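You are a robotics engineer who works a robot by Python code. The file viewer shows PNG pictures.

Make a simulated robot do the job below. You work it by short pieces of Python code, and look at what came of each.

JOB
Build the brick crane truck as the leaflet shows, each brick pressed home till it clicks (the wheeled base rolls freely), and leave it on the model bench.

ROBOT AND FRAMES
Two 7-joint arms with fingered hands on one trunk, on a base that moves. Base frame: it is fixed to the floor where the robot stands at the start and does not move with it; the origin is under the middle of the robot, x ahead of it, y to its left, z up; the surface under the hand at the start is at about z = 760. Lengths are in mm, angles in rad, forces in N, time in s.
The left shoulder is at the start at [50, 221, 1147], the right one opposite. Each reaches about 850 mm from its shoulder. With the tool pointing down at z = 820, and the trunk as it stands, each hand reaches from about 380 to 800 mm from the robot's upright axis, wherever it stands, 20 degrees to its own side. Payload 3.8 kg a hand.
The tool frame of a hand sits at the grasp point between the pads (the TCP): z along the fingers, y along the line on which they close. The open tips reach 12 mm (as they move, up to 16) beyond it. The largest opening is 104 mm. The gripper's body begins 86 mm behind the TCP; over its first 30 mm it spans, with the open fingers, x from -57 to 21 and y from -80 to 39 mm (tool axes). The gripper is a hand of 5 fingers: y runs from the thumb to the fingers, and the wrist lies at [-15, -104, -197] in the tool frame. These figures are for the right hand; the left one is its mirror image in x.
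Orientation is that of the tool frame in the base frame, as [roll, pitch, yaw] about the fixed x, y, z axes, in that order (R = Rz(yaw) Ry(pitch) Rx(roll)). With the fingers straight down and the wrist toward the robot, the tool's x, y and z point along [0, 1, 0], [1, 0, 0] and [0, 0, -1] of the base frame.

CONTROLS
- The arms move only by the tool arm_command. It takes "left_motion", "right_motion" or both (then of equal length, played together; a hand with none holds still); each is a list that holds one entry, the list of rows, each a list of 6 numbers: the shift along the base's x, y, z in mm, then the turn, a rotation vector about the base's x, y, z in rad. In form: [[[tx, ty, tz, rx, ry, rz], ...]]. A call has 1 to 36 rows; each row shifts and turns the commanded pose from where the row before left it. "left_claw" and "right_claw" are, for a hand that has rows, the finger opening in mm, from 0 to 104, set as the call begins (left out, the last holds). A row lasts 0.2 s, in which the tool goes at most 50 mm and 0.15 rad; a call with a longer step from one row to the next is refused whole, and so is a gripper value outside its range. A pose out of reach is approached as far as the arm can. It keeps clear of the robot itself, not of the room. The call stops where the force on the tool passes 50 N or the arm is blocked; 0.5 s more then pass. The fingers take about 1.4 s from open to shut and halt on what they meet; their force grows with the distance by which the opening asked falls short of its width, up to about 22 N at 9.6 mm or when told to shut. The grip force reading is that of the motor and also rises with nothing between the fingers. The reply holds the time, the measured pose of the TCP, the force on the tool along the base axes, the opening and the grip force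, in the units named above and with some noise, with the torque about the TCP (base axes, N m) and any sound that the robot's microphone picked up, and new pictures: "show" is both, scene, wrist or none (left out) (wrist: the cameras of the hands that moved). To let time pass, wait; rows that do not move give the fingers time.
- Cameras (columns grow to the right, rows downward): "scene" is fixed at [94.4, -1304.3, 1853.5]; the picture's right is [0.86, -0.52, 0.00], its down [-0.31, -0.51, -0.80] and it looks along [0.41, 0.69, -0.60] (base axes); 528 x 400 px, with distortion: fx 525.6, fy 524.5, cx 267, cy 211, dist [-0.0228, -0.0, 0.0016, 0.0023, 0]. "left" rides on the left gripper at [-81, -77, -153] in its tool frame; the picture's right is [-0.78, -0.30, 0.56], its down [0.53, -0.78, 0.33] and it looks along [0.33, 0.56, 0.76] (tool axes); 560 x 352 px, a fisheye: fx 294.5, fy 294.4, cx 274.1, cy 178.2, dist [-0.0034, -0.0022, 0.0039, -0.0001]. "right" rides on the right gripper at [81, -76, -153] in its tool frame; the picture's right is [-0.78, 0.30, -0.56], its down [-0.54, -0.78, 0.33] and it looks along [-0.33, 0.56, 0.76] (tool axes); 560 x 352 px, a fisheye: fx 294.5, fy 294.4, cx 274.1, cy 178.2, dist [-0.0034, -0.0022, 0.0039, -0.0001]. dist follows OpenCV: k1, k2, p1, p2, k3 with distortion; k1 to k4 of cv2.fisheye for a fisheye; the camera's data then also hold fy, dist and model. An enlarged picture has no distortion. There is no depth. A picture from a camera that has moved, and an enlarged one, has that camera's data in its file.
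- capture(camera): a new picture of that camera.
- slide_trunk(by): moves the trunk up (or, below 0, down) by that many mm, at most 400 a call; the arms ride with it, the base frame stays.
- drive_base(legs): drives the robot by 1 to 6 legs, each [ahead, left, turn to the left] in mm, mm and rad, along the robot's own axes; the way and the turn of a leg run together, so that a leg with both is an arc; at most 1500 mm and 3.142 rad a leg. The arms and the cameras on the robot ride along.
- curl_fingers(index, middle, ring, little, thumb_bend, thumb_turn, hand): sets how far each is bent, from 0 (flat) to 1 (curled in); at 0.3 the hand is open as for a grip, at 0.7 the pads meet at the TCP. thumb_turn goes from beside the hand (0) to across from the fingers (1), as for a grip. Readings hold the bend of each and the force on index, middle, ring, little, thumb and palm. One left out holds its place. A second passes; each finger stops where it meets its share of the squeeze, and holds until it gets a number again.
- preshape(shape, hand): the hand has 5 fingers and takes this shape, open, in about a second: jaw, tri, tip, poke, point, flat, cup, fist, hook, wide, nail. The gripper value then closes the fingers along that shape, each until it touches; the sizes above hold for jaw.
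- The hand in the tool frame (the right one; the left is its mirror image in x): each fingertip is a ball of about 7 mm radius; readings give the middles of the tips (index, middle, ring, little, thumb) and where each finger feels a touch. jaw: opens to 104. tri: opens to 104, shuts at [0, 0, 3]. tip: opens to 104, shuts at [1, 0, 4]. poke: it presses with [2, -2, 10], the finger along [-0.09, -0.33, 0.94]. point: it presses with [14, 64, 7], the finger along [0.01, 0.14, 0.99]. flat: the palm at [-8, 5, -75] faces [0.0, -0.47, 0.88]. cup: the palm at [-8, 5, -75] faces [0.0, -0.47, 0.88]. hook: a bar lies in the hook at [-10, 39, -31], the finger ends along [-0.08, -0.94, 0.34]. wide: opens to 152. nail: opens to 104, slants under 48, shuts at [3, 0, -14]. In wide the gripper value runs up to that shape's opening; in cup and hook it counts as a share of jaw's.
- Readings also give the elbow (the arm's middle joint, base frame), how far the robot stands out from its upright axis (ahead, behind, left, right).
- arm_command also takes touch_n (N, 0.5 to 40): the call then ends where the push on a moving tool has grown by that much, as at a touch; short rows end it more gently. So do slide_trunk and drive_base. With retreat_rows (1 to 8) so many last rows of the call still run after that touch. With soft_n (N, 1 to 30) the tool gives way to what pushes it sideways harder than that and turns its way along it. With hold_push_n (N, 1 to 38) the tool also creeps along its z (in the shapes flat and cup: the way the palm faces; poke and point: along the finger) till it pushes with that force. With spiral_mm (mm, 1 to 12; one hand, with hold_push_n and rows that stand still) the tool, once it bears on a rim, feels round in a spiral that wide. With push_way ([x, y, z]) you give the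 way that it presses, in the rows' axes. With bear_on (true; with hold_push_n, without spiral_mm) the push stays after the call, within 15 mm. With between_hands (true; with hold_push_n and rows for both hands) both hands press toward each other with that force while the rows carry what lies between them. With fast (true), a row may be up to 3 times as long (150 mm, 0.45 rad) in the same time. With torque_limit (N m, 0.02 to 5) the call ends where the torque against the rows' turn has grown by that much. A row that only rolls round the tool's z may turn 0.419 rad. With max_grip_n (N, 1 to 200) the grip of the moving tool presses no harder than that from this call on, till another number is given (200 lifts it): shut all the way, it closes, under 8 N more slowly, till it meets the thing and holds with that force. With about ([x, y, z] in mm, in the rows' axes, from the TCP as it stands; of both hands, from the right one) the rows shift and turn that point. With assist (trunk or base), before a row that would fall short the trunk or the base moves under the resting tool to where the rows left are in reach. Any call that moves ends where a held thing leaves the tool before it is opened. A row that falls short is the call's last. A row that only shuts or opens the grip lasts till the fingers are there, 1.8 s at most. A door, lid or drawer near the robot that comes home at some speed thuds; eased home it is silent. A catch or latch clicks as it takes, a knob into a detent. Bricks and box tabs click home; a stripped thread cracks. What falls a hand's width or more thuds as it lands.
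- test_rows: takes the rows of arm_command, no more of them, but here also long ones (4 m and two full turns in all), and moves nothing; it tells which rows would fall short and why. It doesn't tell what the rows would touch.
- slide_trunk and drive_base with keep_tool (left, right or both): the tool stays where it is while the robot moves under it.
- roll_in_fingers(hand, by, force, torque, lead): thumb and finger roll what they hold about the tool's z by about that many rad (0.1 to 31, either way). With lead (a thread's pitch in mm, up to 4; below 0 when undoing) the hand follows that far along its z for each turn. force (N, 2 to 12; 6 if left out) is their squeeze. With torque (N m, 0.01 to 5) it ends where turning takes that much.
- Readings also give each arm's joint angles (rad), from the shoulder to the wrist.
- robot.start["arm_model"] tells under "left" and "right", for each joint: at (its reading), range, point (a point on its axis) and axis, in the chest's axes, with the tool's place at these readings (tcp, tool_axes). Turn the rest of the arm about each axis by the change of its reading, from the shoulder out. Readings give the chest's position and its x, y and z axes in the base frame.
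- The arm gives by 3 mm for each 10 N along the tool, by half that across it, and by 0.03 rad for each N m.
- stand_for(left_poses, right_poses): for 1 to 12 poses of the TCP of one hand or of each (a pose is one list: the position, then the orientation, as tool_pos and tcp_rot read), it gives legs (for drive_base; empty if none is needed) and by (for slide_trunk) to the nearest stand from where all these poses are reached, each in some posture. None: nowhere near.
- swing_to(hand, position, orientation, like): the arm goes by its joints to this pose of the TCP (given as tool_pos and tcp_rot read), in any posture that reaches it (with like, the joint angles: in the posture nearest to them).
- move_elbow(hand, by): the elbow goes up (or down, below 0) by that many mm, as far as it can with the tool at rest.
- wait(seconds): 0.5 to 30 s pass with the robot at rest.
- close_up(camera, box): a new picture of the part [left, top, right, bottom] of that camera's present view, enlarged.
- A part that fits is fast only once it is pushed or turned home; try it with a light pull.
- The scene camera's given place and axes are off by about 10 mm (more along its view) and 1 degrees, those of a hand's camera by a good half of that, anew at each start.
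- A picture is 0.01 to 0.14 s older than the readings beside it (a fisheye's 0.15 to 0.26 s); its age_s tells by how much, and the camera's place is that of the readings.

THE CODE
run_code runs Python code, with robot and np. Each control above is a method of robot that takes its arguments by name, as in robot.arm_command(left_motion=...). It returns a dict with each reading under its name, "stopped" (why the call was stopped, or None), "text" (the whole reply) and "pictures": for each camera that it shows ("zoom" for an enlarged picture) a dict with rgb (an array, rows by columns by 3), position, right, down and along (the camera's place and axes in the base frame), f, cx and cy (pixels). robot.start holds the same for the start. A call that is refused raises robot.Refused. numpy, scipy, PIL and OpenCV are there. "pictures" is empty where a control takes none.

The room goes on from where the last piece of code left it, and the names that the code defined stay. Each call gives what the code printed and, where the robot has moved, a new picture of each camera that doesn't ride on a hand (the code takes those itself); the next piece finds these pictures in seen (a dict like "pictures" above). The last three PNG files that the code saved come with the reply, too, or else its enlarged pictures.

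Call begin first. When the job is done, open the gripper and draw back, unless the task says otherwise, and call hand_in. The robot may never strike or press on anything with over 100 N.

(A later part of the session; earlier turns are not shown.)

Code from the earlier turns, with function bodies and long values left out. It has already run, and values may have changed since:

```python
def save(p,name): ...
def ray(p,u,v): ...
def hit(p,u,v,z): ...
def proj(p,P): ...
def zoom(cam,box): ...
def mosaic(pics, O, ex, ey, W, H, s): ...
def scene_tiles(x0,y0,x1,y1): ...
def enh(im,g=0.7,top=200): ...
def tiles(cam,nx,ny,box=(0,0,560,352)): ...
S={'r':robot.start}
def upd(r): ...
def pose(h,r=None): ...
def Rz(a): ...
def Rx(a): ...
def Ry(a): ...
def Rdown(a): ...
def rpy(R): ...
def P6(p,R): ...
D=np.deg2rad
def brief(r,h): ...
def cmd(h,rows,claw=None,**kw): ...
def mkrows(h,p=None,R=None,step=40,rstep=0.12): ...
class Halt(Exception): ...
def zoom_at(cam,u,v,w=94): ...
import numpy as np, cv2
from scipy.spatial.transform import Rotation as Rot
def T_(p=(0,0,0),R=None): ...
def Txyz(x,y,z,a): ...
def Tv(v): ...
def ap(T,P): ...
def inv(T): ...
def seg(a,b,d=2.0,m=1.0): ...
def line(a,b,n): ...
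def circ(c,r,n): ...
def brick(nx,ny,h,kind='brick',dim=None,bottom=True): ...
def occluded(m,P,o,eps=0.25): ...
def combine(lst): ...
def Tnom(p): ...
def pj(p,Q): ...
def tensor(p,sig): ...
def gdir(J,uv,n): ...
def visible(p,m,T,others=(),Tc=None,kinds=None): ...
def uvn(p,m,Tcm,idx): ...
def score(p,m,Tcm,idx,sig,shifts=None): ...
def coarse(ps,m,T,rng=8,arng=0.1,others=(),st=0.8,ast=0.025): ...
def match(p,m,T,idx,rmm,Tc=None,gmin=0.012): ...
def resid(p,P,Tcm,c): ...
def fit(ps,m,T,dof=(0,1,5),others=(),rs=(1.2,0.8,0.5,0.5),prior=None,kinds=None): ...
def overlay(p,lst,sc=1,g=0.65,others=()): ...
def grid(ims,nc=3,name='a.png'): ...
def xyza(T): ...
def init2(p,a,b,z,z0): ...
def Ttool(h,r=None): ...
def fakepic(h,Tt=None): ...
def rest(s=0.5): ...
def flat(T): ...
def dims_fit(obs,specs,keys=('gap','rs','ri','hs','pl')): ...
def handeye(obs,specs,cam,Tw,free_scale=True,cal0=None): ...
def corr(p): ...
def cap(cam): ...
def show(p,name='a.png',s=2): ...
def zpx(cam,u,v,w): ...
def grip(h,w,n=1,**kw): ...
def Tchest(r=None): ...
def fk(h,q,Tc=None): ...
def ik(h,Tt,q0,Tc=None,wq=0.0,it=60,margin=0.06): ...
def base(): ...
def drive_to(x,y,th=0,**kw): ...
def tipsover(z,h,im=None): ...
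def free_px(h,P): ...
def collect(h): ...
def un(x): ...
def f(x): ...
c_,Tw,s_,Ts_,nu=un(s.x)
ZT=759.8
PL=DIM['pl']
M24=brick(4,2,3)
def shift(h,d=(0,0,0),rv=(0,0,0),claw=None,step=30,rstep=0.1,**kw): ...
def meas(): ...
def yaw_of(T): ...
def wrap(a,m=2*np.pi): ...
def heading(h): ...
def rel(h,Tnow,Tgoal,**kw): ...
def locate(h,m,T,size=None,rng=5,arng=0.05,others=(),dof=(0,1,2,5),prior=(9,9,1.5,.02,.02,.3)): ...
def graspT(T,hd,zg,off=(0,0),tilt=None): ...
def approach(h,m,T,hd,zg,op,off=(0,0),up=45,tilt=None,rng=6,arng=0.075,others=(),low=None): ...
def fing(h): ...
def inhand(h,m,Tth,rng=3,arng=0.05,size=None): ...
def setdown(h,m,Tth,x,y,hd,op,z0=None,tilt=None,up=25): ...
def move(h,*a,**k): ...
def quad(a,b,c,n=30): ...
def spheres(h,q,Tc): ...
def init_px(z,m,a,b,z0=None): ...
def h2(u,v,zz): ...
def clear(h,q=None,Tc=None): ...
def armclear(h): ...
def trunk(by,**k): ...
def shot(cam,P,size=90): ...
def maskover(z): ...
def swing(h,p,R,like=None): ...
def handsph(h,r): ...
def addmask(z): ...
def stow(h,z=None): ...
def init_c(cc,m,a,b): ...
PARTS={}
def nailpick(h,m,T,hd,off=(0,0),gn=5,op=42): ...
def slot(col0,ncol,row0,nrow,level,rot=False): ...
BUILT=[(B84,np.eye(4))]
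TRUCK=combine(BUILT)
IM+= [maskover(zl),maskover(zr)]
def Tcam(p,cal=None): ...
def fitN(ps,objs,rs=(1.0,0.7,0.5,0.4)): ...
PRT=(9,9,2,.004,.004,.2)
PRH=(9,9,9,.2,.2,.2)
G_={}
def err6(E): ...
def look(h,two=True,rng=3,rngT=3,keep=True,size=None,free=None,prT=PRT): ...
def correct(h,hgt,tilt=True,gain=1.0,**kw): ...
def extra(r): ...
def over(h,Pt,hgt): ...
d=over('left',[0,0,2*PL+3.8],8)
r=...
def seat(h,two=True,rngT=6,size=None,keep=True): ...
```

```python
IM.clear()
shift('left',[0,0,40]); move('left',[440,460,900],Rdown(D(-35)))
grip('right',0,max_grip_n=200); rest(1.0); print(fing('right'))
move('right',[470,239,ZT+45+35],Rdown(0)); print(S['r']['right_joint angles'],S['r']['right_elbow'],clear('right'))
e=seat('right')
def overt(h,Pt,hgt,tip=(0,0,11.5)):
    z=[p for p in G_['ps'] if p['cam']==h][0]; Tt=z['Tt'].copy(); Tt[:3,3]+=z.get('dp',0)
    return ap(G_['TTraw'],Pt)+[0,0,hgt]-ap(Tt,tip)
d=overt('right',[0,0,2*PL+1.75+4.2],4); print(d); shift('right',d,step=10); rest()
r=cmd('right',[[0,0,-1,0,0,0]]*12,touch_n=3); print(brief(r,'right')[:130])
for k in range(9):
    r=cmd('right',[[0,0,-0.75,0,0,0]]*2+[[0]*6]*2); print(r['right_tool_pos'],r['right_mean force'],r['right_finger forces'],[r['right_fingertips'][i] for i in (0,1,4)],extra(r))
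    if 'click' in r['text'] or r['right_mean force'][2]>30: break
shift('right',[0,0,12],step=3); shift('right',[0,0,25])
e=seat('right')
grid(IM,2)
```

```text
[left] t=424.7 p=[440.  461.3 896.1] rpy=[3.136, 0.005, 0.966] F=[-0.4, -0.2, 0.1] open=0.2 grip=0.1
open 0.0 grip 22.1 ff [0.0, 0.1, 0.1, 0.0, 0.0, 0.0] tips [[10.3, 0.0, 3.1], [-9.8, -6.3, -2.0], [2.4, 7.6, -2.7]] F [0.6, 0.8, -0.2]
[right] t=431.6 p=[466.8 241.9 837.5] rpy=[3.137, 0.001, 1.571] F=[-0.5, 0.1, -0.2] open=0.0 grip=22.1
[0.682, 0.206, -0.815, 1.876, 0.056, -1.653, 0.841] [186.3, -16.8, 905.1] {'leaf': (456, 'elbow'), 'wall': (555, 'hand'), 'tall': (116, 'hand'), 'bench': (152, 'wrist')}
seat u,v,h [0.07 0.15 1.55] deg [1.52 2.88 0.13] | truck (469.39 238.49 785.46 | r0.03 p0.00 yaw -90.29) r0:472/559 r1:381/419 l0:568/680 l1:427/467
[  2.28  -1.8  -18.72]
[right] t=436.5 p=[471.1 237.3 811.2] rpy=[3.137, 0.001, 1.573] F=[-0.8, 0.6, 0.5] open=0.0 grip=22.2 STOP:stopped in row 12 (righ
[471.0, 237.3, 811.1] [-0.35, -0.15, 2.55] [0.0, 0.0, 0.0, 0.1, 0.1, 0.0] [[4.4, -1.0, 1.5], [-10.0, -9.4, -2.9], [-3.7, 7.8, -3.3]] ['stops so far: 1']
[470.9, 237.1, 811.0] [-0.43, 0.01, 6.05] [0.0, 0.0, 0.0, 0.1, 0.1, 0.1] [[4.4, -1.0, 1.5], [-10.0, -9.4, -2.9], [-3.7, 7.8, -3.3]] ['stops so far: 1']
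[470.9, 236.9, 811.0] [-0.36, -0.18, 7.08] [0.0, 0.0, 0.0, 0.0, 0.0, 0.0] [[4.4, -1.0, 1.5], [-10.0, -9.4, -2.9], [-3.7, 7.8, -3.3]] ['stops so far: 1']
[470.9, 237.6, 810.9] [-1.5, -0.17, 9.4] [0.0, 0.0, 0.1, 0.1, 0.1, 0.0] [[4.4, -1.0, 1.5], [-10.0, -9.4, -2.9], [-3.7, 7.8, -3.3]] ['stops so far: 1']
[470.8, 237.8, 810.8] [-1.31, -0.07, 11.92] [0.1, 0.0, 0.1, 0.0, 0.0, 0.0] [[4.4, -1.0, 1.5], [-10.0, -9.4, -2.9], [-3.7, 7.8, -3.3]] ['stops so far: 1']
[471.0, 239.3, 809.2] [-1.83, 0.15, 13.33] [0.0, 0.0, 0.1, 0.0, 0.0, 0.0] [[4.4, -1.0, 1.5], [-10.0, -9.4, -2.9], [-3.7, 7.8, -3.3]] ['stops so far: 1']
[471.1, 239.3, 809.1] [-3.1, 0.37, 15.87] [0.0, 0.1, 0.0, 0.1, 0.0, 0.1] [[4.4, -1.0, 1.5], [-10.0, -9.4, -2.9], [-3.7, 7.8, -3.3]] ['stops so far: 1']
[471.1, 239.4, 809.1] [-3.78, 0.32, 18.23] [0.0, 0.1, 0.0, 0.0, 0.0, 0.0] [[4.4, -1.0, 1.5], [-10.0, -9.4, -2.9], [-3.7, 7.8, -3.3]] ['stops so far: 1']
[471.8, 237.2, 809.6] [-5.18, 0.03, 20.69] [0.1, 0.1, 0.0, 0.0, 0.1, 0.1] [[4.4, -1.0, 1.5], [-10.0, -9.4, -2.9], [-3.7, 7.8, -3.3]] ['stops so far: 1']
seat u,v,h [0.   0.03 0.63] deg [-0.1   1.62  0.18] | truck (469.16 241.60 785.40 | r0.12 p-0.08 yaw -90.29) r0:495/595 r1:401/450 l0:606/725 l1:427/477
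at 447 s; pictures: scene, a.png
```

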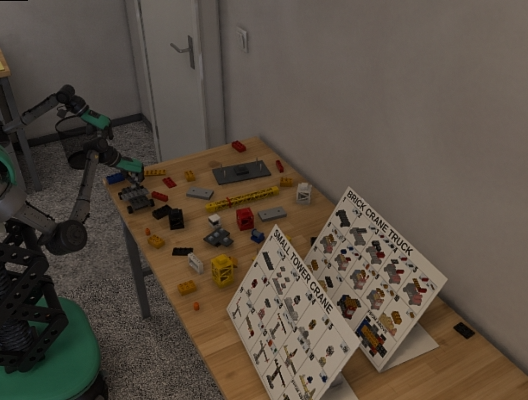

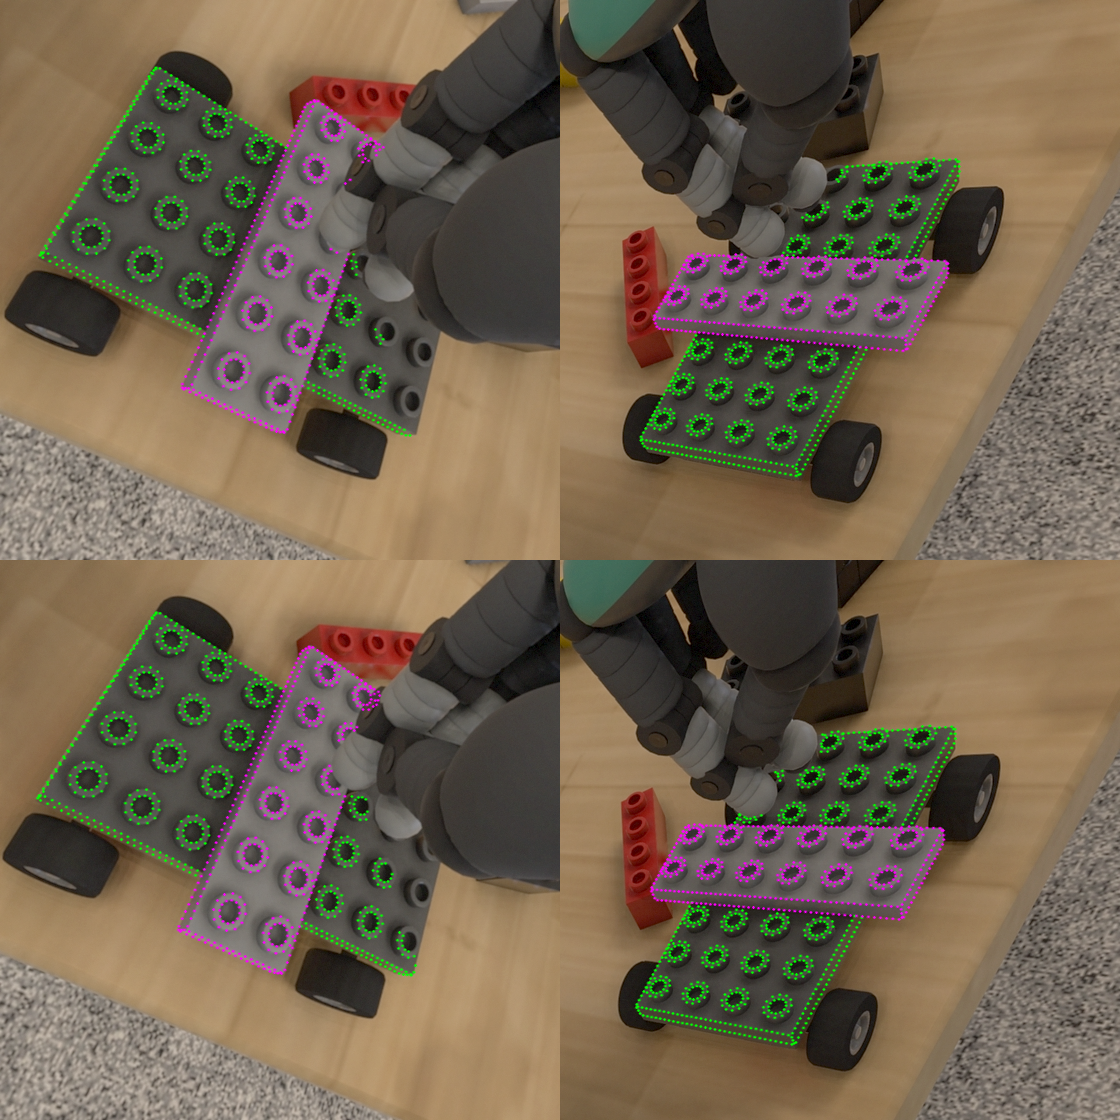

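```python
IM.clear()
print(fing('right'))
t=np.array(S['r']['right_fingertips'][0])
d=overt('right',[-1,0,2*PL+0.6+4.2],3,tip=t+[0,0,7]); print(d); shift('right',d,step=10); rest()
r=cmd('right',[[0,0,-1,0,0,0]]*14,touch_n=8); print(brief(r,'right')[:130],extra(r))
for k in range(14):
    r=cmd('right',[[0,0,-0.9,0,0,0]]*2+[[0]*6]*2); print(r['right_tool_pos'],r['right_mean force'],r['right_finger forces'],[r['right_fingertips'][i] for i in (0,1,4)],extra(r))
    if 'click' in r['text'] or r['right_mean force'][2]>34: break
print(r.keys())
shift('right',[0,0,15],step=3); shift('right',[0,0,25])
e=seat('right')
grid(IM,2)
```

```text
open 0.0 grip 22.2 ff [0.0, 0.0, 0.0, 0.0, 0.0, 0.1] tips [[4.4, -1.0, 1.5], [-10.0, -9.4, -2.9], [-3.7, 7.8, -3.3]] F [-0.7, 0.1, 0.4]
[ -1.28   0.46 -20.83]
[right] t=450.9 p=[470.4 239.5 810.7] rpy=[3.138, 0.001, 1.573] F=[-1.1, -0.6, 3.1] open=0.0 grip=8.3 STOP:stopped in row 10 (righ ['stops so far: 1', "stopped in row 10 (right hand): the force on the tool changed by as much as was asked; the commanded pose now lies on the row's line, as far along as the tool got"]
[469.4, 238.1, 810.4] [-2.63, -0.35, 6.48] [0.0, 0.0, 0.1, 0.0, 0.1, 0.0] [[9.4, 0.0, 2.8], [-10.7, -7.7, -2.0], [0.3, 6.0, -1.9]] ['stops so far: 1']
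[469.3, 238.5, 810.0] [-2.9, -0.21, 6.19] [0.0, 0.0, 0.1, 0.1, 0.1, 0.0] [[7.2, 0.2, 2.2], [-11.0, -8.3, -3.6], [-0.2, 8.4, -1.4]] ['stops so far: 1']
[469.7, 238.6, 810.3] [-2.49, -0.13, 11.92] [0.1, 0.0, 0.1, 0.0, 49.7, 0.0] [[9.1, -0.2, 3.1], [-10.1, -7.4, -2.2], [0.0, 5.5, -2.7]] ['stops so far: 1']
[468.6, 238.6, 809.3] [-3.96, -0.25, 13.32] [0.0, 0.0, 0.1, 0.1, 0.0, 0.1] [[9.1, -0.2, 3.1], [-9.7, -8.1, -2.4], [0.0, 5.5, -2.7]] ['stops so far: 1']
[469.8, 240.0, 810.7] [-3.75, 0.06, 17.13] [0.1, 0.0, 0.0, 0.0, 50.5, 0.0] [[7.8, 0.1, 3.1], [-9.7, -8.1, -2.4], [0.4, 6.2, -1.3]] ['stops so far: 1']
[469.4, 240.5, 810.5] [-3.97, -0.1, 19.82] [0.0, 0.0, 0.1, 0.0, 62.2, 0.1] [[7.8, 0.1, 3.1], [-10.4, -8.8, -3.0], [0.1, 6.1, -2.1]] ['stops so far: 1']
[470.2, 240.0, 810.9] [-4.62, -0.31, 24.07] [0.1, 0.1, 0.0, 0.0, 61.6, 0.1] [[7.8, 0.1, 3.1], [-10.5, -7.1, -2.1], [0.1, 6.1, -2.1]] ['heard: click', 'stops so far: 1']
dict_keys(['stopped', 'text', 'clock', 'left_tool_pos', 'left_tcp_rot', 'left_wrist_force', 'left_mean force', 'left_moment', 'left_opening', 'left_grip_force', 'left_shape', 'left_bend', 'left_finger forces', 'left_fingertips', 'left_joint angles', 'left_elbow', 'right_tool_pos', 'right_tcp_rot', 'right_wrist_force', 'right_mean force', 'right_moment', 'right_opening', 'right_grip_force', 'right_shape', 'right_bend', 'right_finger forces', 'right_fingertips', 'right_touch', 'right_joint angles', 'right_elbow', "right joints allow a turn about the tool's z of", 'trunk travel left (down, up)', 'robot x, y, heading', 'stands out', 'chest position', 'chest axes', 'heard', 'stops so far', 'pictures'])
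seat u,v,h [0.07 0.06 0.02] deg [ 0.04 -0.42  0.14] | truck (469.61 242.02 785.12 | r0.08 p-0.06 yaw -90.30) r0:492/588 r1:405/441 l0:603/711 l1:431/482
at 464 s; pictures: scene, a.png
```

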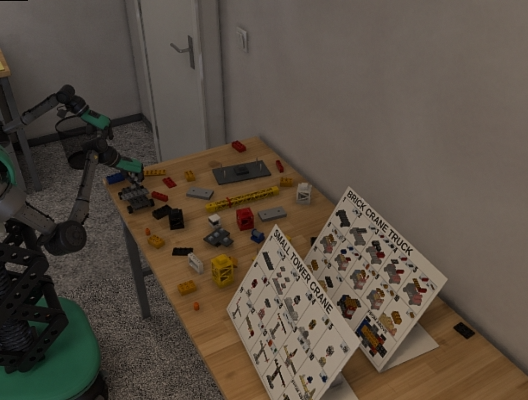

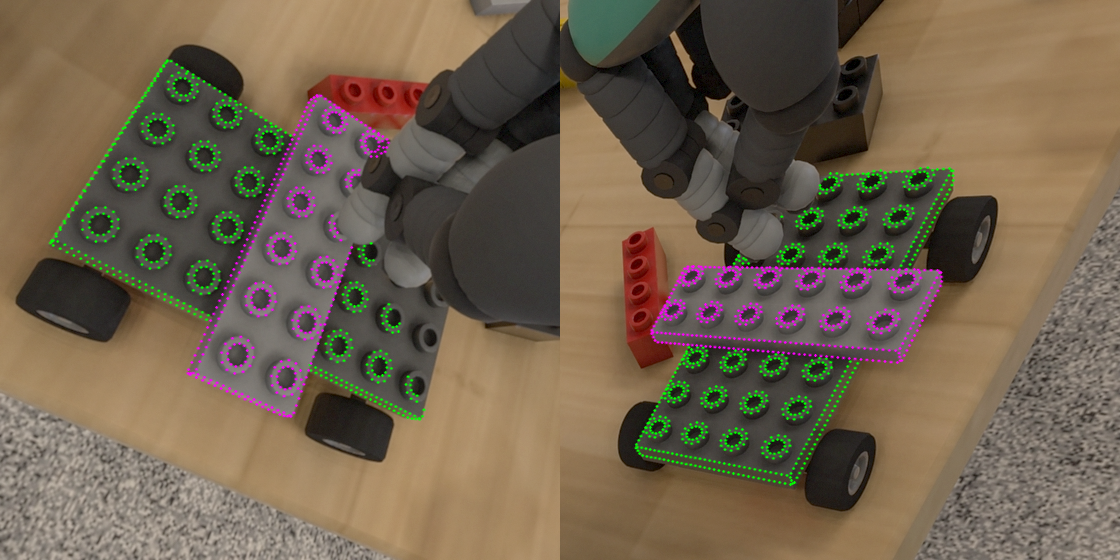

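```python
IM.clear()
def commit():
    global TRUCK
    BUILT.append((G_['m'],G_['slot'])); TRUCK=combine(BUILT)
commit()
grip('right',70); shift('right',[0,0,50]); move('right',[440,-40,930],Rdown(D(35)))
upd(robot.preshape(shape='tri',hand='left')); grip('left',80)
def tripick(h,m,T,hd,w,zg=16.5,off=(0,0),gn=200,clr=14,up=45,lift=30,tilt=None,rng=6,arng=0.075,low=None):
    T,G,z=approach(h,m,T,hd,zg,w+clr,off=off,up=up,tilt=tilt,rng=rng,arng=arng,low=low)
    G=T_(G[:3,1]*1.0)@G
    r=rel(h,z['Tt'],G,touch_n=4)
    if r['stopped']: print(brief(r,h)); raise Halt('touched on the way down')
    rest(); T,i,z=locate(h,m,T,rng=2,arng=0); G=graspT(T,hd,zg,off,tilt); G=T_(G[:3,1]*1.0)@G; d=G[:3,3]-z['Tt'][:3,3]; print('off by',d)
    if abs(d@G[:3,0])>1.0 or abs(d[2])>1.2: rel(h,z['Tt'],G)
    grip(h,0,max_grip_n=gn); rest(1.3); print(fing(h))
    shift(h,[0,0,lift],step=10); rest(); print(fing(h),S['r'].get(h+'_touch'))
    Tth=inv(G)@T; Tth[1,3]=-1.7
    return inhand(h,m,Tth,rng=4)
move('left',[520,135,880],Rdown(D(12))); print(clear('left'),S['r']['left_joint angles'])
Tth=tripick('left',M24,Tw['blk24'],D(12),64)
print(clear('left'))
grid(IM)
```

```text
[right] t=468.7 p=[442.3 -41.7 932.8] rpy=[3.139, -0.005, 2.18] F=[-0.1, 0.1, -0.7] open=68.3 grip=0.0
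[left] t=473.9 p=[519.5 136.2 882.6] rpy=[3.138, 0.0, 1.78] F=[0.6, 0.4, 1.0] open=83.2 grip=0.0
{'leaf': (464, 'hand'), 'wall': (507, 'hand'), 'tall': (74, 'hand'), 'bench': (170, 'elbow')} [1.075, -0.124, -1.002, 1.346, 0.112, -1.71, 1.161]
seen (522.72 124.76 759.02 | r0.00 p0.00 yaw -167.48) 339 357
seen (524.19 126.06 759.91 | r0.00 p0.00 yaw -167.42) 321 353
to go [ -1.1   -1.82 -19.85]
off by [0.79 0.91 0.03]
open 54.4 grip 21.8 ff [10.8, 10.6, 0.0, 0.0, 21.4, 0.1] tips [[-8.5, 34.0, 3.6], [9.0, 33.9, 4.7], [0.7, -38.1, 3.3]] F [0.7, 0.5, 0.0]
open 54.7 grip 22.7 ff [10.7, 10.7, 0.0, 0.1, 21.4, 0.0] tips [[-8.5, 34.0, 3.6], [8.1, 33.9, 3.9], [0.7, -38.1, 3.3]] F [-0.7, -0.1, -0.3] [[-8.9, 30.0, 3.8], [7.8, 30.6, 4.8], None, None, [0.2, -33.3, 3.8]]
held (522.97 126.12 790.02 | r0.54 p0.58 yaw -168.23) | in tool [ 0.13 -1.53 16.48] 279 330 [0.103, 0.081, 0.142, 0.002, 0.002, 0.001]
{'leaf': (436, 'hand'), 'wall': (500, 'hand'), 'tall': (21, 'hand'), 'bench': (121, 'wrist')}
at 483 s; pictures: scene, a.png
```

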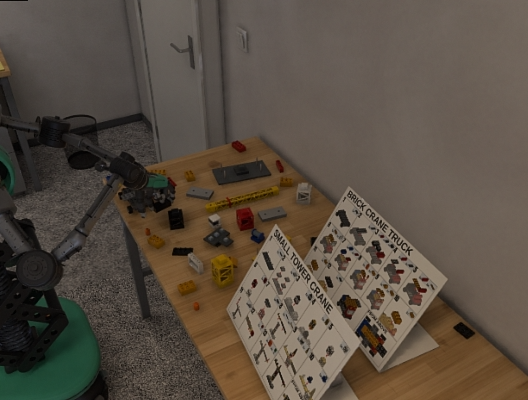

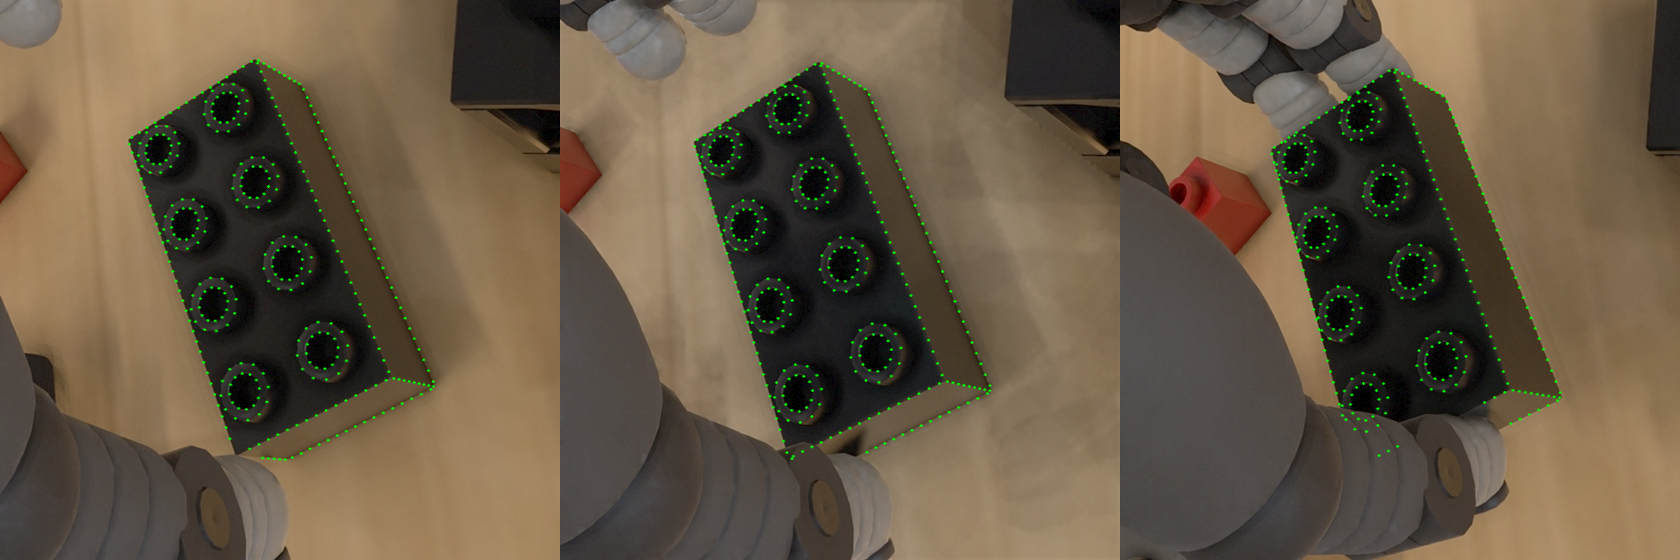

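```python
IM.clear()
def bring(h,m,Tth,Sl,hd,up=30,step=25):
    Gt=G_['TT']@T_([0,0,up])@Sl@inv(Tth)
    if abs(wrap(np.arctan2(Gt[1,1],Gt[0,1])-hd))>np.pi/2: Sl=Sl@Txyz(0,0,0,np.pi); Gt=G_['TT']@T_([0,0,up])@Sl@inv(Tth)
    G_.update(m=m,Tth=Tth,slot=Sl)
    R=Rdown(np.arctan2(Gt[1,1],Gt[0,1])) if Gt[2,2]<-0.985 else Gt[:3,:3]
    p=pose(h)[0]
    if p[2]>Gt[2,3]+15: move(h,[Gt[0,3],Gt[1,3],p[2]],R,step=step,quiet=True)
    move(h,Gt[:3,3],R,step=step,quiet=True); print(clear(h),S['r'][h+'_joint angles'])
def align(h,hgt=6.5,tol=0.5,n=5,tilt=True,two=True,first=True):
    if first: e=look(h,two=two,keep=False,rngT=6); correct(h,hgt+5,tilt=tilt)
    for k in range(n):
        e=look(h,two=two,keep=False,rng=2,rngT=2)
        if abs(e[0])<tol and abs(e[1])<tol and abs(e[5])<0.5 and e[2]<hgt+1.5: break
        correct(h,hgt,tilt=tilt,gain=0.8 if e[2]<hgt+2 else 1)
    for p in G_['ps']: IM.append(overlay(p,[(TRUCK,G_['TTraw']),(G_['m'],G_['TH'])]))
    return e
def touchdown(h,n=3,two=True):
    k=int((G_['e'][2]-2.0)/0.6)+3
    r=cmd(h,[[0,0,-0.6,0,0,0]]*k,touch_n=n); print(brief(r,h)[:125],r.get('heard'))
    e=look(h,two=two,rng=0,rngT=2); print(S['r'][h+'_mean force']); return e
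shift('left',[0,0,45],step=20)
bring('left',M24,Tth,slot(0,2,0,4,0,True),0)
move('right',[440,50,900],Rdown(D(35)))
align('left'); touchdown('left')
grid(IM,2)
```

```text
{'leaf': (628, 'hand'), 'wall': (552, 'hand'), 'tall': (191, 'hand'), 'bench': (155, 'wrist')} [1.358, 0.632, -1.506, 1.951, 0.618, -1.398, 1.384]
[right] t=488.4 p=[439.4  54.9 899.5] rpy=[-3.134, 0.008, 2.188] F=[-0.6, -0.4, -0.2] open=68.3 grip=0.1
err u,v,h [ 0.07 -2.22 32.73] deg [0.24 0.1  0.52] | truck (470.84 242.76 785.56 | r0.08 p-0.06 yaw -90.24) l0:612/701 l1:241/290 r0:946/1148 r1:182/266
err u,v,h [-0.63  2.01 10.11] deg [ 0.29 -0.01 -0.02] | truck (469.69 242.00 785.79 | r0.01 p0.06 yaw -90.28) l0:515/598 l1:275/325 r0:781/955 r1:219/296
err u,v,h [ 0.04 -0.53  7.28] deg [-0.    0.13 -0.61] | truck (470.12 242.02 786.42 | r0.05 p0.04 yaw -90.28) l0:522/608 l1:251/325 r0:768/927 r1:218/299
err u,v,h [-0.01 -0.01  5.37] deg [-0.06 -0.06  0.13] | truck (469.78 240.87 784.38 | r0.03 p0.03 yaw -90.29) l0:531/606 l1:237/329 r0:765/919 r1:221/298
[left] t=495.0 p=[473.1 287.7 811.3] rpy=[-3.132, -0.003, 1.575] F=[0.1, 0.1, 1.7] open=54.8 grip=21.8 STOP:stopped in row 8  None
err u,v,h [-1.15  0.56  3.87] deg [ 0.08 -0.83  0.09] | truck (469.95 241.17 785.39 | r0.07 p0.05 yaw -90.29) l0:522/587 l1:259/329 r0:750/905 r1:242/300
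[-0.49, -0.57, 1.78]
at 495 s; pictures: scene, a.png
```

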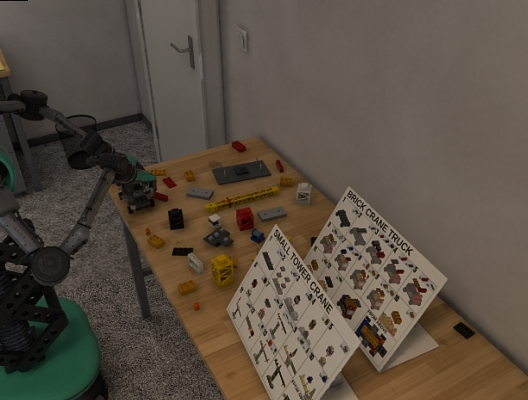

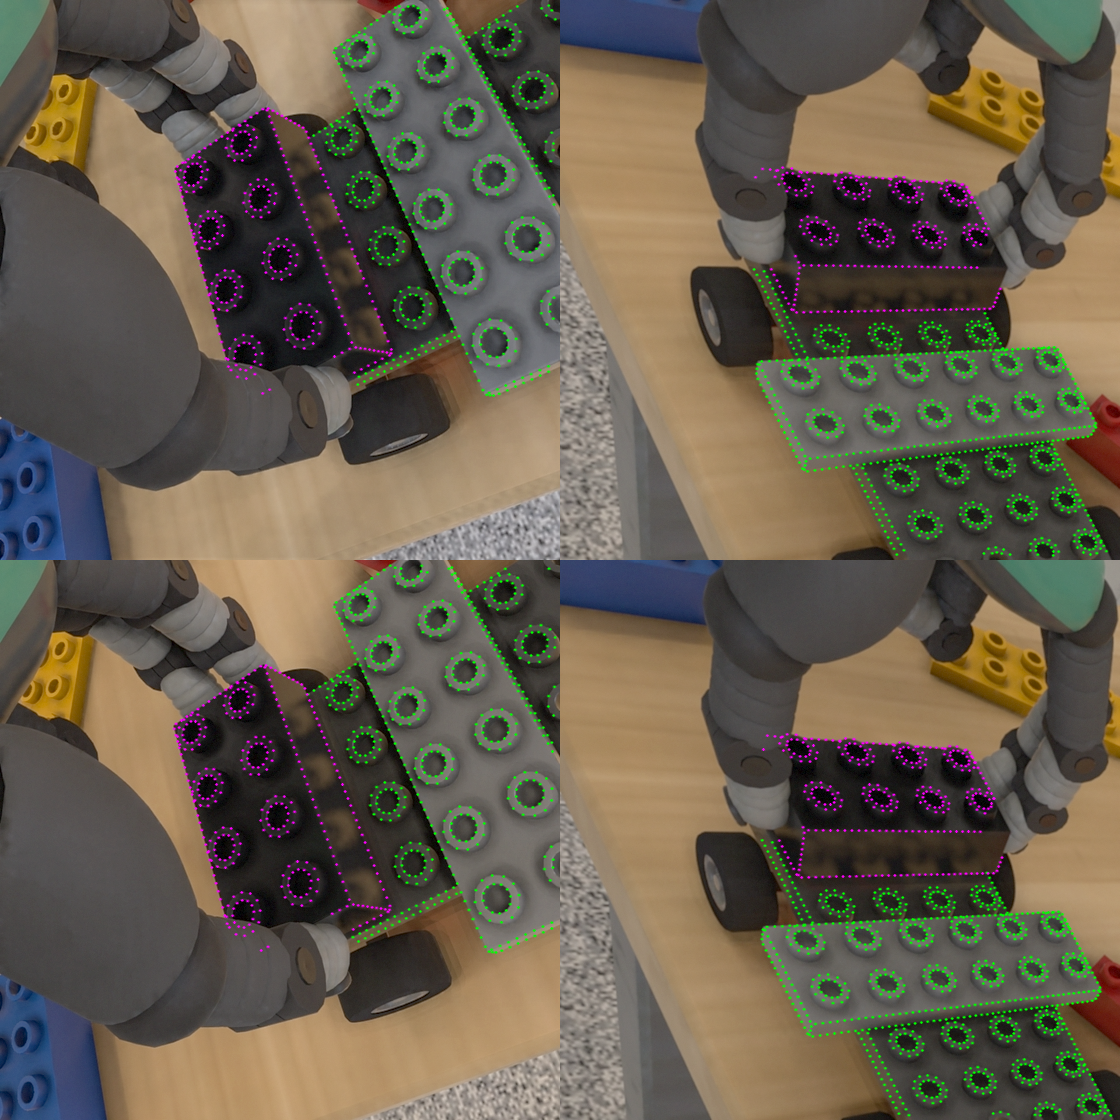

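```python
IM.clear()
def step_down(h,dz):
    r=cmd(h,[[0,0,-dz/2,0,0,0]]*2+[[0]*6]*2); print(r[h+'_tool_pos'],r[h+'_mean force'],r[h+'_moment'],r[h+'_finger forces'],r.get('heard'),r['stopped']); return r
for k in range(2):
    r=step_down('left',1.2); e=look('left',rng=0,rngT=2,keep=(k==1))
grid(IM,2)
```

```text
[472.9, 288.1, 811.1] [0.61, -0.32, 2.85] [-0.01, -0.03, -0.02] [11.0, 11.3, 0.0, 0.1, 21.3, 0.0] None None
err u,v,h [-1.12  0.43  3.9 ] deg [ 0.14 -0.85  0.09] | truck (469.99 241.59 785.34 | r0.06 p0.05 yaw -90.29) l0:532/591 l1:255/328 r0:761/907 r1:240/299
[472.9, 287.9, 810.9] [0.48, 0.25, 6.01] [-0.02, -0.02, 0.02] [11.0, 11.2, 0.1, 0.0, 21.5, 0.0] None None
err u,v,h [-1.08  0.39  3.9 ] deg [ 0.05 -0.95  0.14] | truck (469.95 240.78 785.95 | r0.04 p-0.00 yaw -90.27) l0:518/584 l1:237/326 r0:740/906 r1:238/298
at 498 s; pictures: scene, a.png
```

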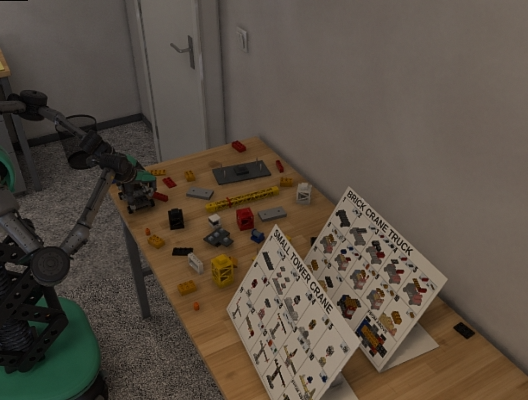

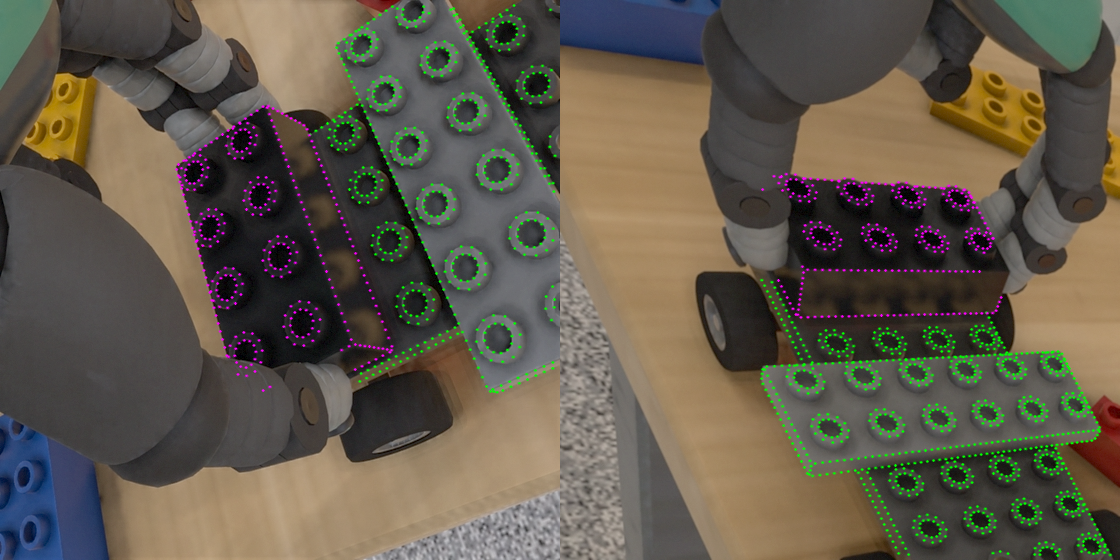

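```python
IM.clear()
def engage(h,tol=0.45,n=7,two=True,fn=3):
    for k in range(n):
        e=G_['e']; F=S['r'][h+'_mean force'][2]
        if max(abs(e[0]),abs(e[1]))<tol and abs(e[5])<0.8 and e[2]<4.3: return True
        up=max(F,0)*0.45+1.0; R=G_['TTraw'][:3,:3]
        shift(h,[0,0,up]); d=-R@[e[0],e[1],0]
        cmd(h,[list(d)+[0,0,-D(e[5])*0.8]])
        r=cmd(h,[[0,0,-0.6,0,0,0]]*10,touch_n=fn)
        look(h,two=two,rng=0,rngT=2,keep=False); print('  F',S['r'][h+'_mean force'],r.get('heard'))
    return False
print(engage('left'))
for p in G_['ps']: IM.append(overlay(p,[(TRUCK,G_['TTraw']),(G_['m'],G_['TH'])]))
grid(IM,2)
```

```text
err u,v,h [-0.15  0.2   3.16] deg [-0.13 -0.19 -0.19] | truck (470.43 240.74 784.37 | r0.04 p0.03 yaw -89.49) l0:530/615 l1:250/330 r0:748/909 r1:230/305
  F [0.18, -0.24, 0.83] None
True
at 502 s; pictures: scene, a.png
```

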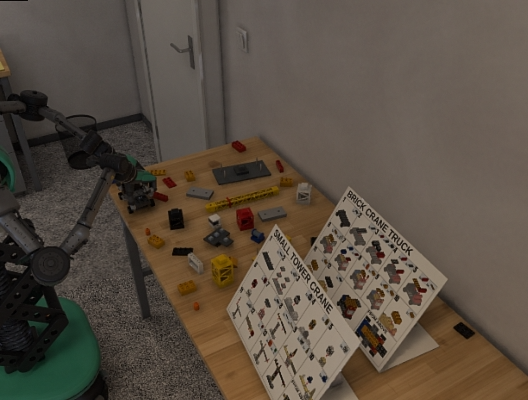

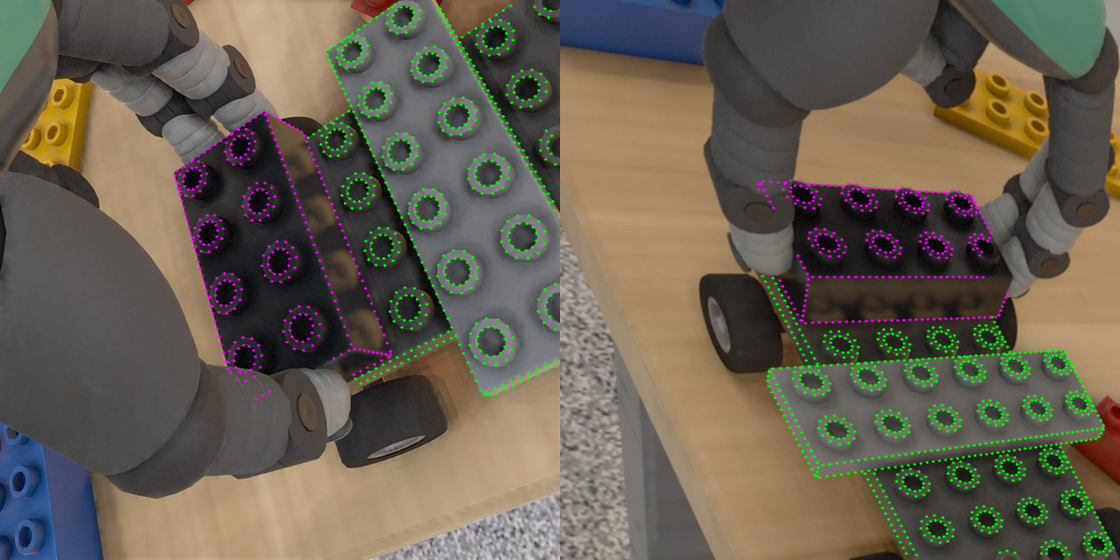

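```python
IM.clear()
PRT2=(9,9,3,.01,.1,.2)
def press(h,fmax=34,dz=1.6,n=16,watch=3,two=True):
    for k in range(n):
        r=step_down(h,dz)
        if r['stopped']: raise Halt(r['stopped'])
        if r.get('heard') and 'click' in str(r['heard']): return True
        if r[h+'_mean force'][2]>fmax: return False
        if watch and k%watch==watch-1:
            t0=G_['Tth'][2,3]; e=look(h,two=two,rng=0,rngT=2,keep=False,prT=PRT2); print('   in tool',G_['Tth'][:3,3])
            if abs(e[3])>4 or abs(e[4])>4 or G_['TTraw'][2,2]<np.cos(D(2.5)): return False
    return False
ok=press('left'); print(ok)
e=look('left',rng=0,rngT=2,prT=PRT2); print('in tool',G_['Tth'][:3,3])
grid(IM,2)
```

```text
[471.9, 289.3, 810.2] [0.82, -0.32, 2.9] [-0.02, -0.03, 0.08] [10.7, 12.2, 0.0, 0.1, 21.9, 0.0] None None
[471.8, 289.5, 810.0] [1.05, -0.21, 4.44] [-0.02, -0.01, 0.03] [11.2, 12.3, 0.1, 0.1, 21.9, 0.0] None None
[472.5, 288.0, 809.7] [-0.06, -0.21, 8.05] [0.02, -0.04, 0.02] [10.3, 12.2, 0.0, 0.0, 22.1, 0.0] None None
err u,v,h [-0.16  0.2   3.01] deg [-0.06  0.03 -0.2 ] | truck (469.57 240.35 784.59 | r0.07 p0.06 yaw -89.57) l0:529/603 l1:252/329 r0:746/904 r1:231/304
   in tool [-0.04 -1.99 15.42]
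[472.3, 287.7, 809.5] [-0.53, 0.3, 9.51] [-0.01, 0.05, 0.07] [10.5, 12.1, 0.1, 0.0, 22.3, 0.0] None None
[472.4, 287.8, 809.3] [0.08, -0.27, 12.01] [-0.03, 0.0, 0.04] [10.3, 12.0, 0.1, 0.0, 22.4, 0.1] None None
[472.3, 287.1, 808.9] [0.65, -0.04, 15.29] [-0.03, 0.01, 0.01] [10.6, 12.5, 0.0, 0.0, 22.4, 0.0] None None
err u,v,h [-0.19  0.27  2.65] deg [ 0.14  0.15 -0.24] | truck (471.28 240.30 786.05 | r0.04 p0.14 yaw -89.57) l0:529/598 l1:246/327 r0:749/892 r1:223/292
   in tool [ 0.11 -2.28 14.77]
[472.2, 286.8, 808.7] [1.0, 0.25, 16.76] [-0.01, 0.03, 0.02] [11.2, 12.6, 0.0, 0.0, 22.3, 0.0] None None
[471.1, 286.6, 807.9] [0.37, -0.54, 17.87] [0.01, 0.06, 0.06] [11.1, 11.9, 0.0, 0.0, 22.3, 0.0] None None
[472.7, 287.7, 805.7] [-0.16, -0.15, 17.82] [0.0, 0.04, 0.06] [10.7, 11.4, 0.0, 0.0, 23.0, 0.0] None None
err u,v,h [-0.26  0.27 -0.06] deg [ 0.07  0.48 -0.23] | truck (469.97 241.02 784.96 | r0.03 p0.14 yaw -89.80) l0:536/608 l1:251/323 r0:732/881 r1:240/302
   in tool [ 0.53 -2.22 14.62]
[472.6, 287.7, 805.2] [0.39, -0.1, 19.98] [0.02, 0.04, 0.07] [11.1, 11.8, 0.1, 0.1, 22.6, 0.0] click None
True
err u,v,h [-0.21  0.26 -0.29] deg [ 0.17 -0.37 -0.22] | truck (469.94 241.06 785.02 | r-0.01 p0.13 yaw -89.80) l0:526/598 l1:241/313 r0:733/881 r1:221/284
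in tool [ 0.38 -2.17 14.36]
at 513 s; pictures: scene, a.png
```

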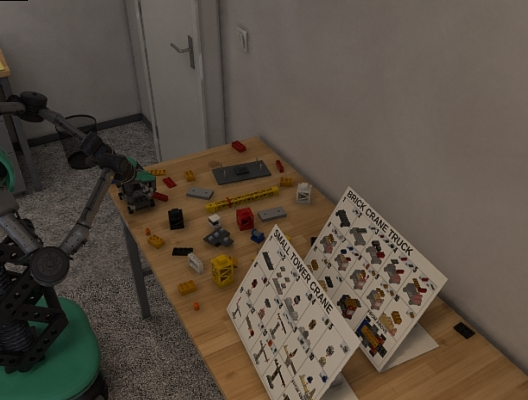

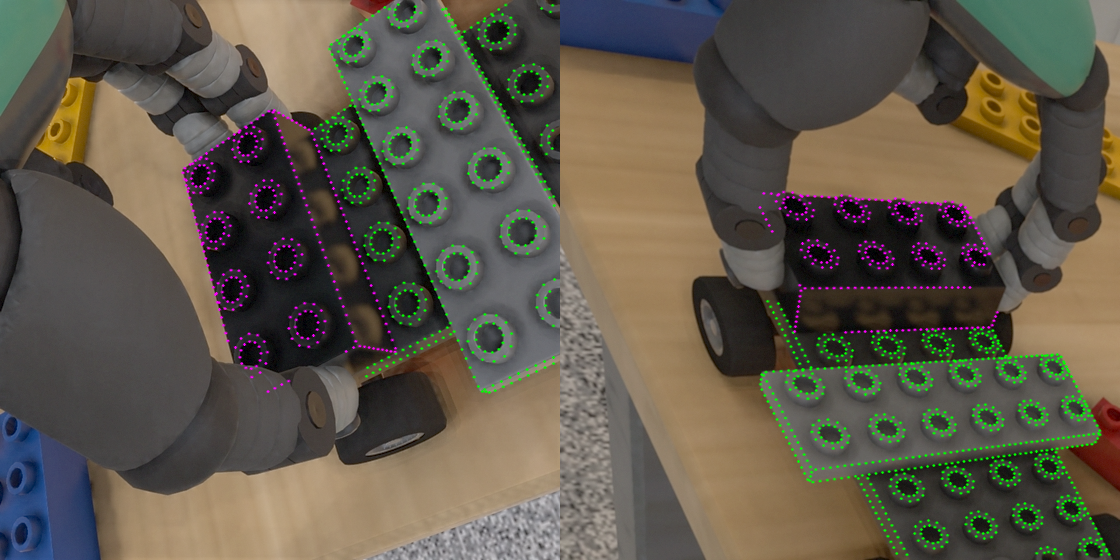

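```python
IM.clear()
def unload(h):
    for k in range(4):
        F=rest()[h+'_mean force'][2]
        if F<2.5: break
        shift(h,[0,0,(F-1)*0.36],step=3)
def release(h,op,up=35):
    unload(h); r=grip(h,op); shift(h,[0,0,up],step=10)
release('left',76); e=seat('left'); commit(); grid(IM,2)
shift('left',[0,60,60])
stow('right'); move('left',[520,480,960],Rdown(0),claw=46)
drive_to(-20,260); drive_to(165,260)
print(clear('right'),clear('left'))
move('left',[850,400,960],Rdown(D(4))); print(clear('left'),S['r']['left_joint angles'],S['r']['left_elbow'])
for k in range(3):
    if min(armclear('left'),armclear('right'))<75: raise Halt('close')
    trunk(-40); print(clear('right'),clear('left'))
```

```text
seat u,v,h [-0.    0.02 -0.05] deg [-0.09 -0.28 -0.02] | truck (468.52 240.29 785.65 | r0.04 p0.13 yaw -89.85) l0:600/663 l1:304/347 r0:804/962 r1:284/353
stow right [0.037, 0.951, 0.78, 2.217, 1.171, -1.773, 0.169] [24.3, -229.7, 990.8]
[left] t=527.3 p=[518.5 480.3 960.2] rpy=[-3.139, 0.0, 1.576] F=[-0.2, -0.1, 0.0] open=44.4 grip=0.1
drive [-18.7, 260.4, 0.007] None [617.0, 378.0, 541.0, 540.0]
drive [169.8, 255.7, -0.001] None [619.0, 386.0, 542.0, 539.0]
{'leaf': (223, 'hand'), 'wall': (470, 'hand'), 'tall': (208, 'hand'), 'bench': (196, 'elbow')} {'leaf': (811, 'hand'), 'wall': (302, 'hand'), 'tall': (273, 'hand'), 'bench': (278, 'wrist')}
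[left] t=533.2 p=[850.4 395.5 960.5] rpy=[-3.136, 0.001, 1.636] F=[1.3, 0.3, -0.1] open=45.2 grip=0.1
{'leaf': (684, 'hand'), 'wall': (172, 'hand'), 'tall': (187, 'hand'), 'bench': (272, 'wrist')} [1.571, 0.517, -1.311, 1.267, 0.935, -1.264, 0.827] [482.9, 599.1, 1116.8]
trunk [-184.0, 272.0] [190.9, 257.6, 1107.8] None
{'leaf': (214, 'hand'), 'wall': (472, 'hand'), 'tall': (170, 'hand'), 'bench': (141, 'elbow')} {'leaf': (683, 'hand'), 'wall': (174, 'hand'), 'tall': (156, 'hand'), 'bench': (160, 'elbow')}
trunk [-144.0, 312.0] [207.7, 258.3, 1064.6] None
{'leaf': (204, 'hand'), 'wall': (472, 'hand'), 'tall': (131, 'hand'), 'bench': (95, 'elbow')} {'leaf': (678, 'hand'), 'wall': (173, 'hand'), 'tall': (124, 'hand'), 'bench': (70, 'elbow')}
Traceback (most recent call last):
  File "code68", line 17, in <module>
    if min(armclear('left'),armclear('right'))<75: raise Halt('close')
                                                   ^^^^^^^^^^^^^^^^^^^
Halt: close
at 535 s; pictures: scene, a.png
```

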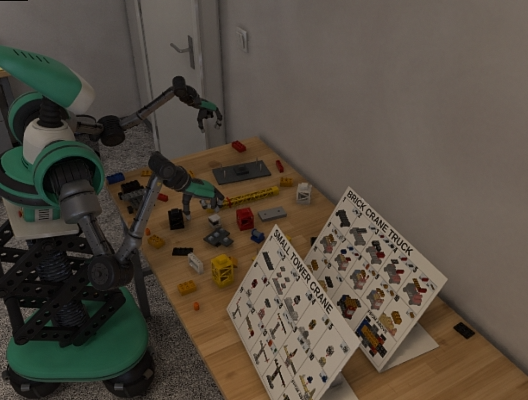

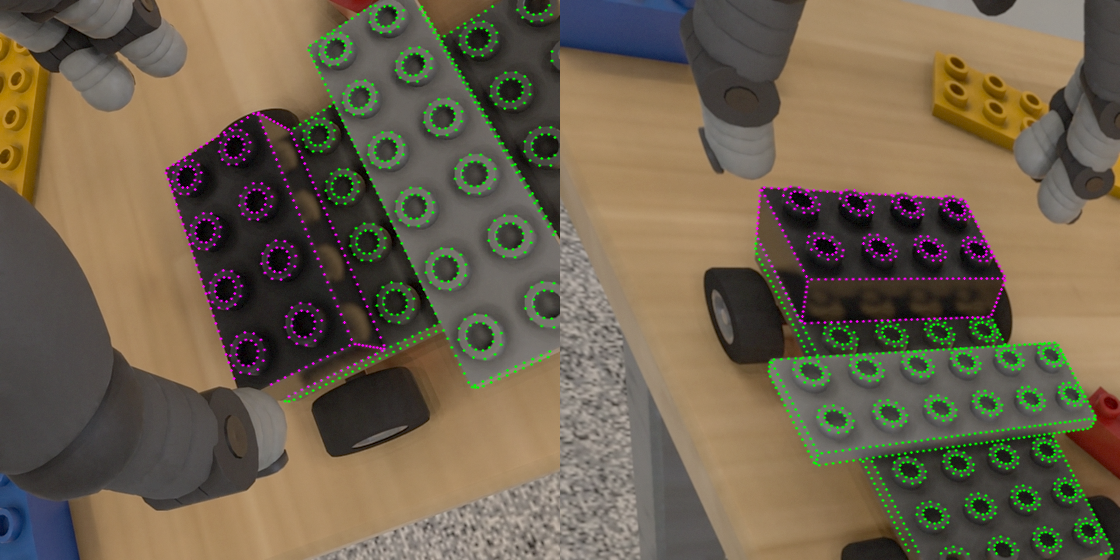

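```python
IM.clear()
def reach(h,p,R):
    rest(); rows=mkrows(h,p,R); t=robot.test_rows(**{h+'_motion':[[[float(x) for x in r_] for r_ in rows]]})['text']; return t.split('\n')[0]
print(S['r']['left_elbow'])
move('left',[945,388,870],Rdown(D(4))); print(clear('left'),S['r']['left_joint angles'],S['r']['left_elbow'])
print(reach('left',[966,386,775],Rdown(D(4.5))))
rest(); T,i,z=locate('left',M24,PARTS['red24'],rng=8,arng=0.1); print(xyza(T),i); IM.append(overlay(z,[(M24,T)])); PARTS['red24']=T
c=cap('left'); show(c,'b.png'); grid(IM)
```

```text
[491.0, 538.0, 907.6]
[left] t=536.9 p=[947.  387.3 871.3] rpy=[-3.138, -0.003, 1.64] F=[0.5, 0.4, -0.2] open=45.0 grip=0.0
{'leaf': (651, 'hand'), 'wall': (75, 'hand'), 'tall': (113, 'hand'), 'bench': (133, 'elbow')} [1.524, 0.066, -0.562, 0.731, 0.34, -1.295, 0.393] [533.0, 478.1, 994.0]
every row is in reach
(968.91 386.12 759.72 | r0.00 p0.00 yaw 94.38) {'n': 360, 'nvis': 363, 'inl': 356, 'med': 0.23, 'sd': [0.051, 0.063, 0.153, 0.001]}
at 538 s; pictures: scene, b.png, a.png
```

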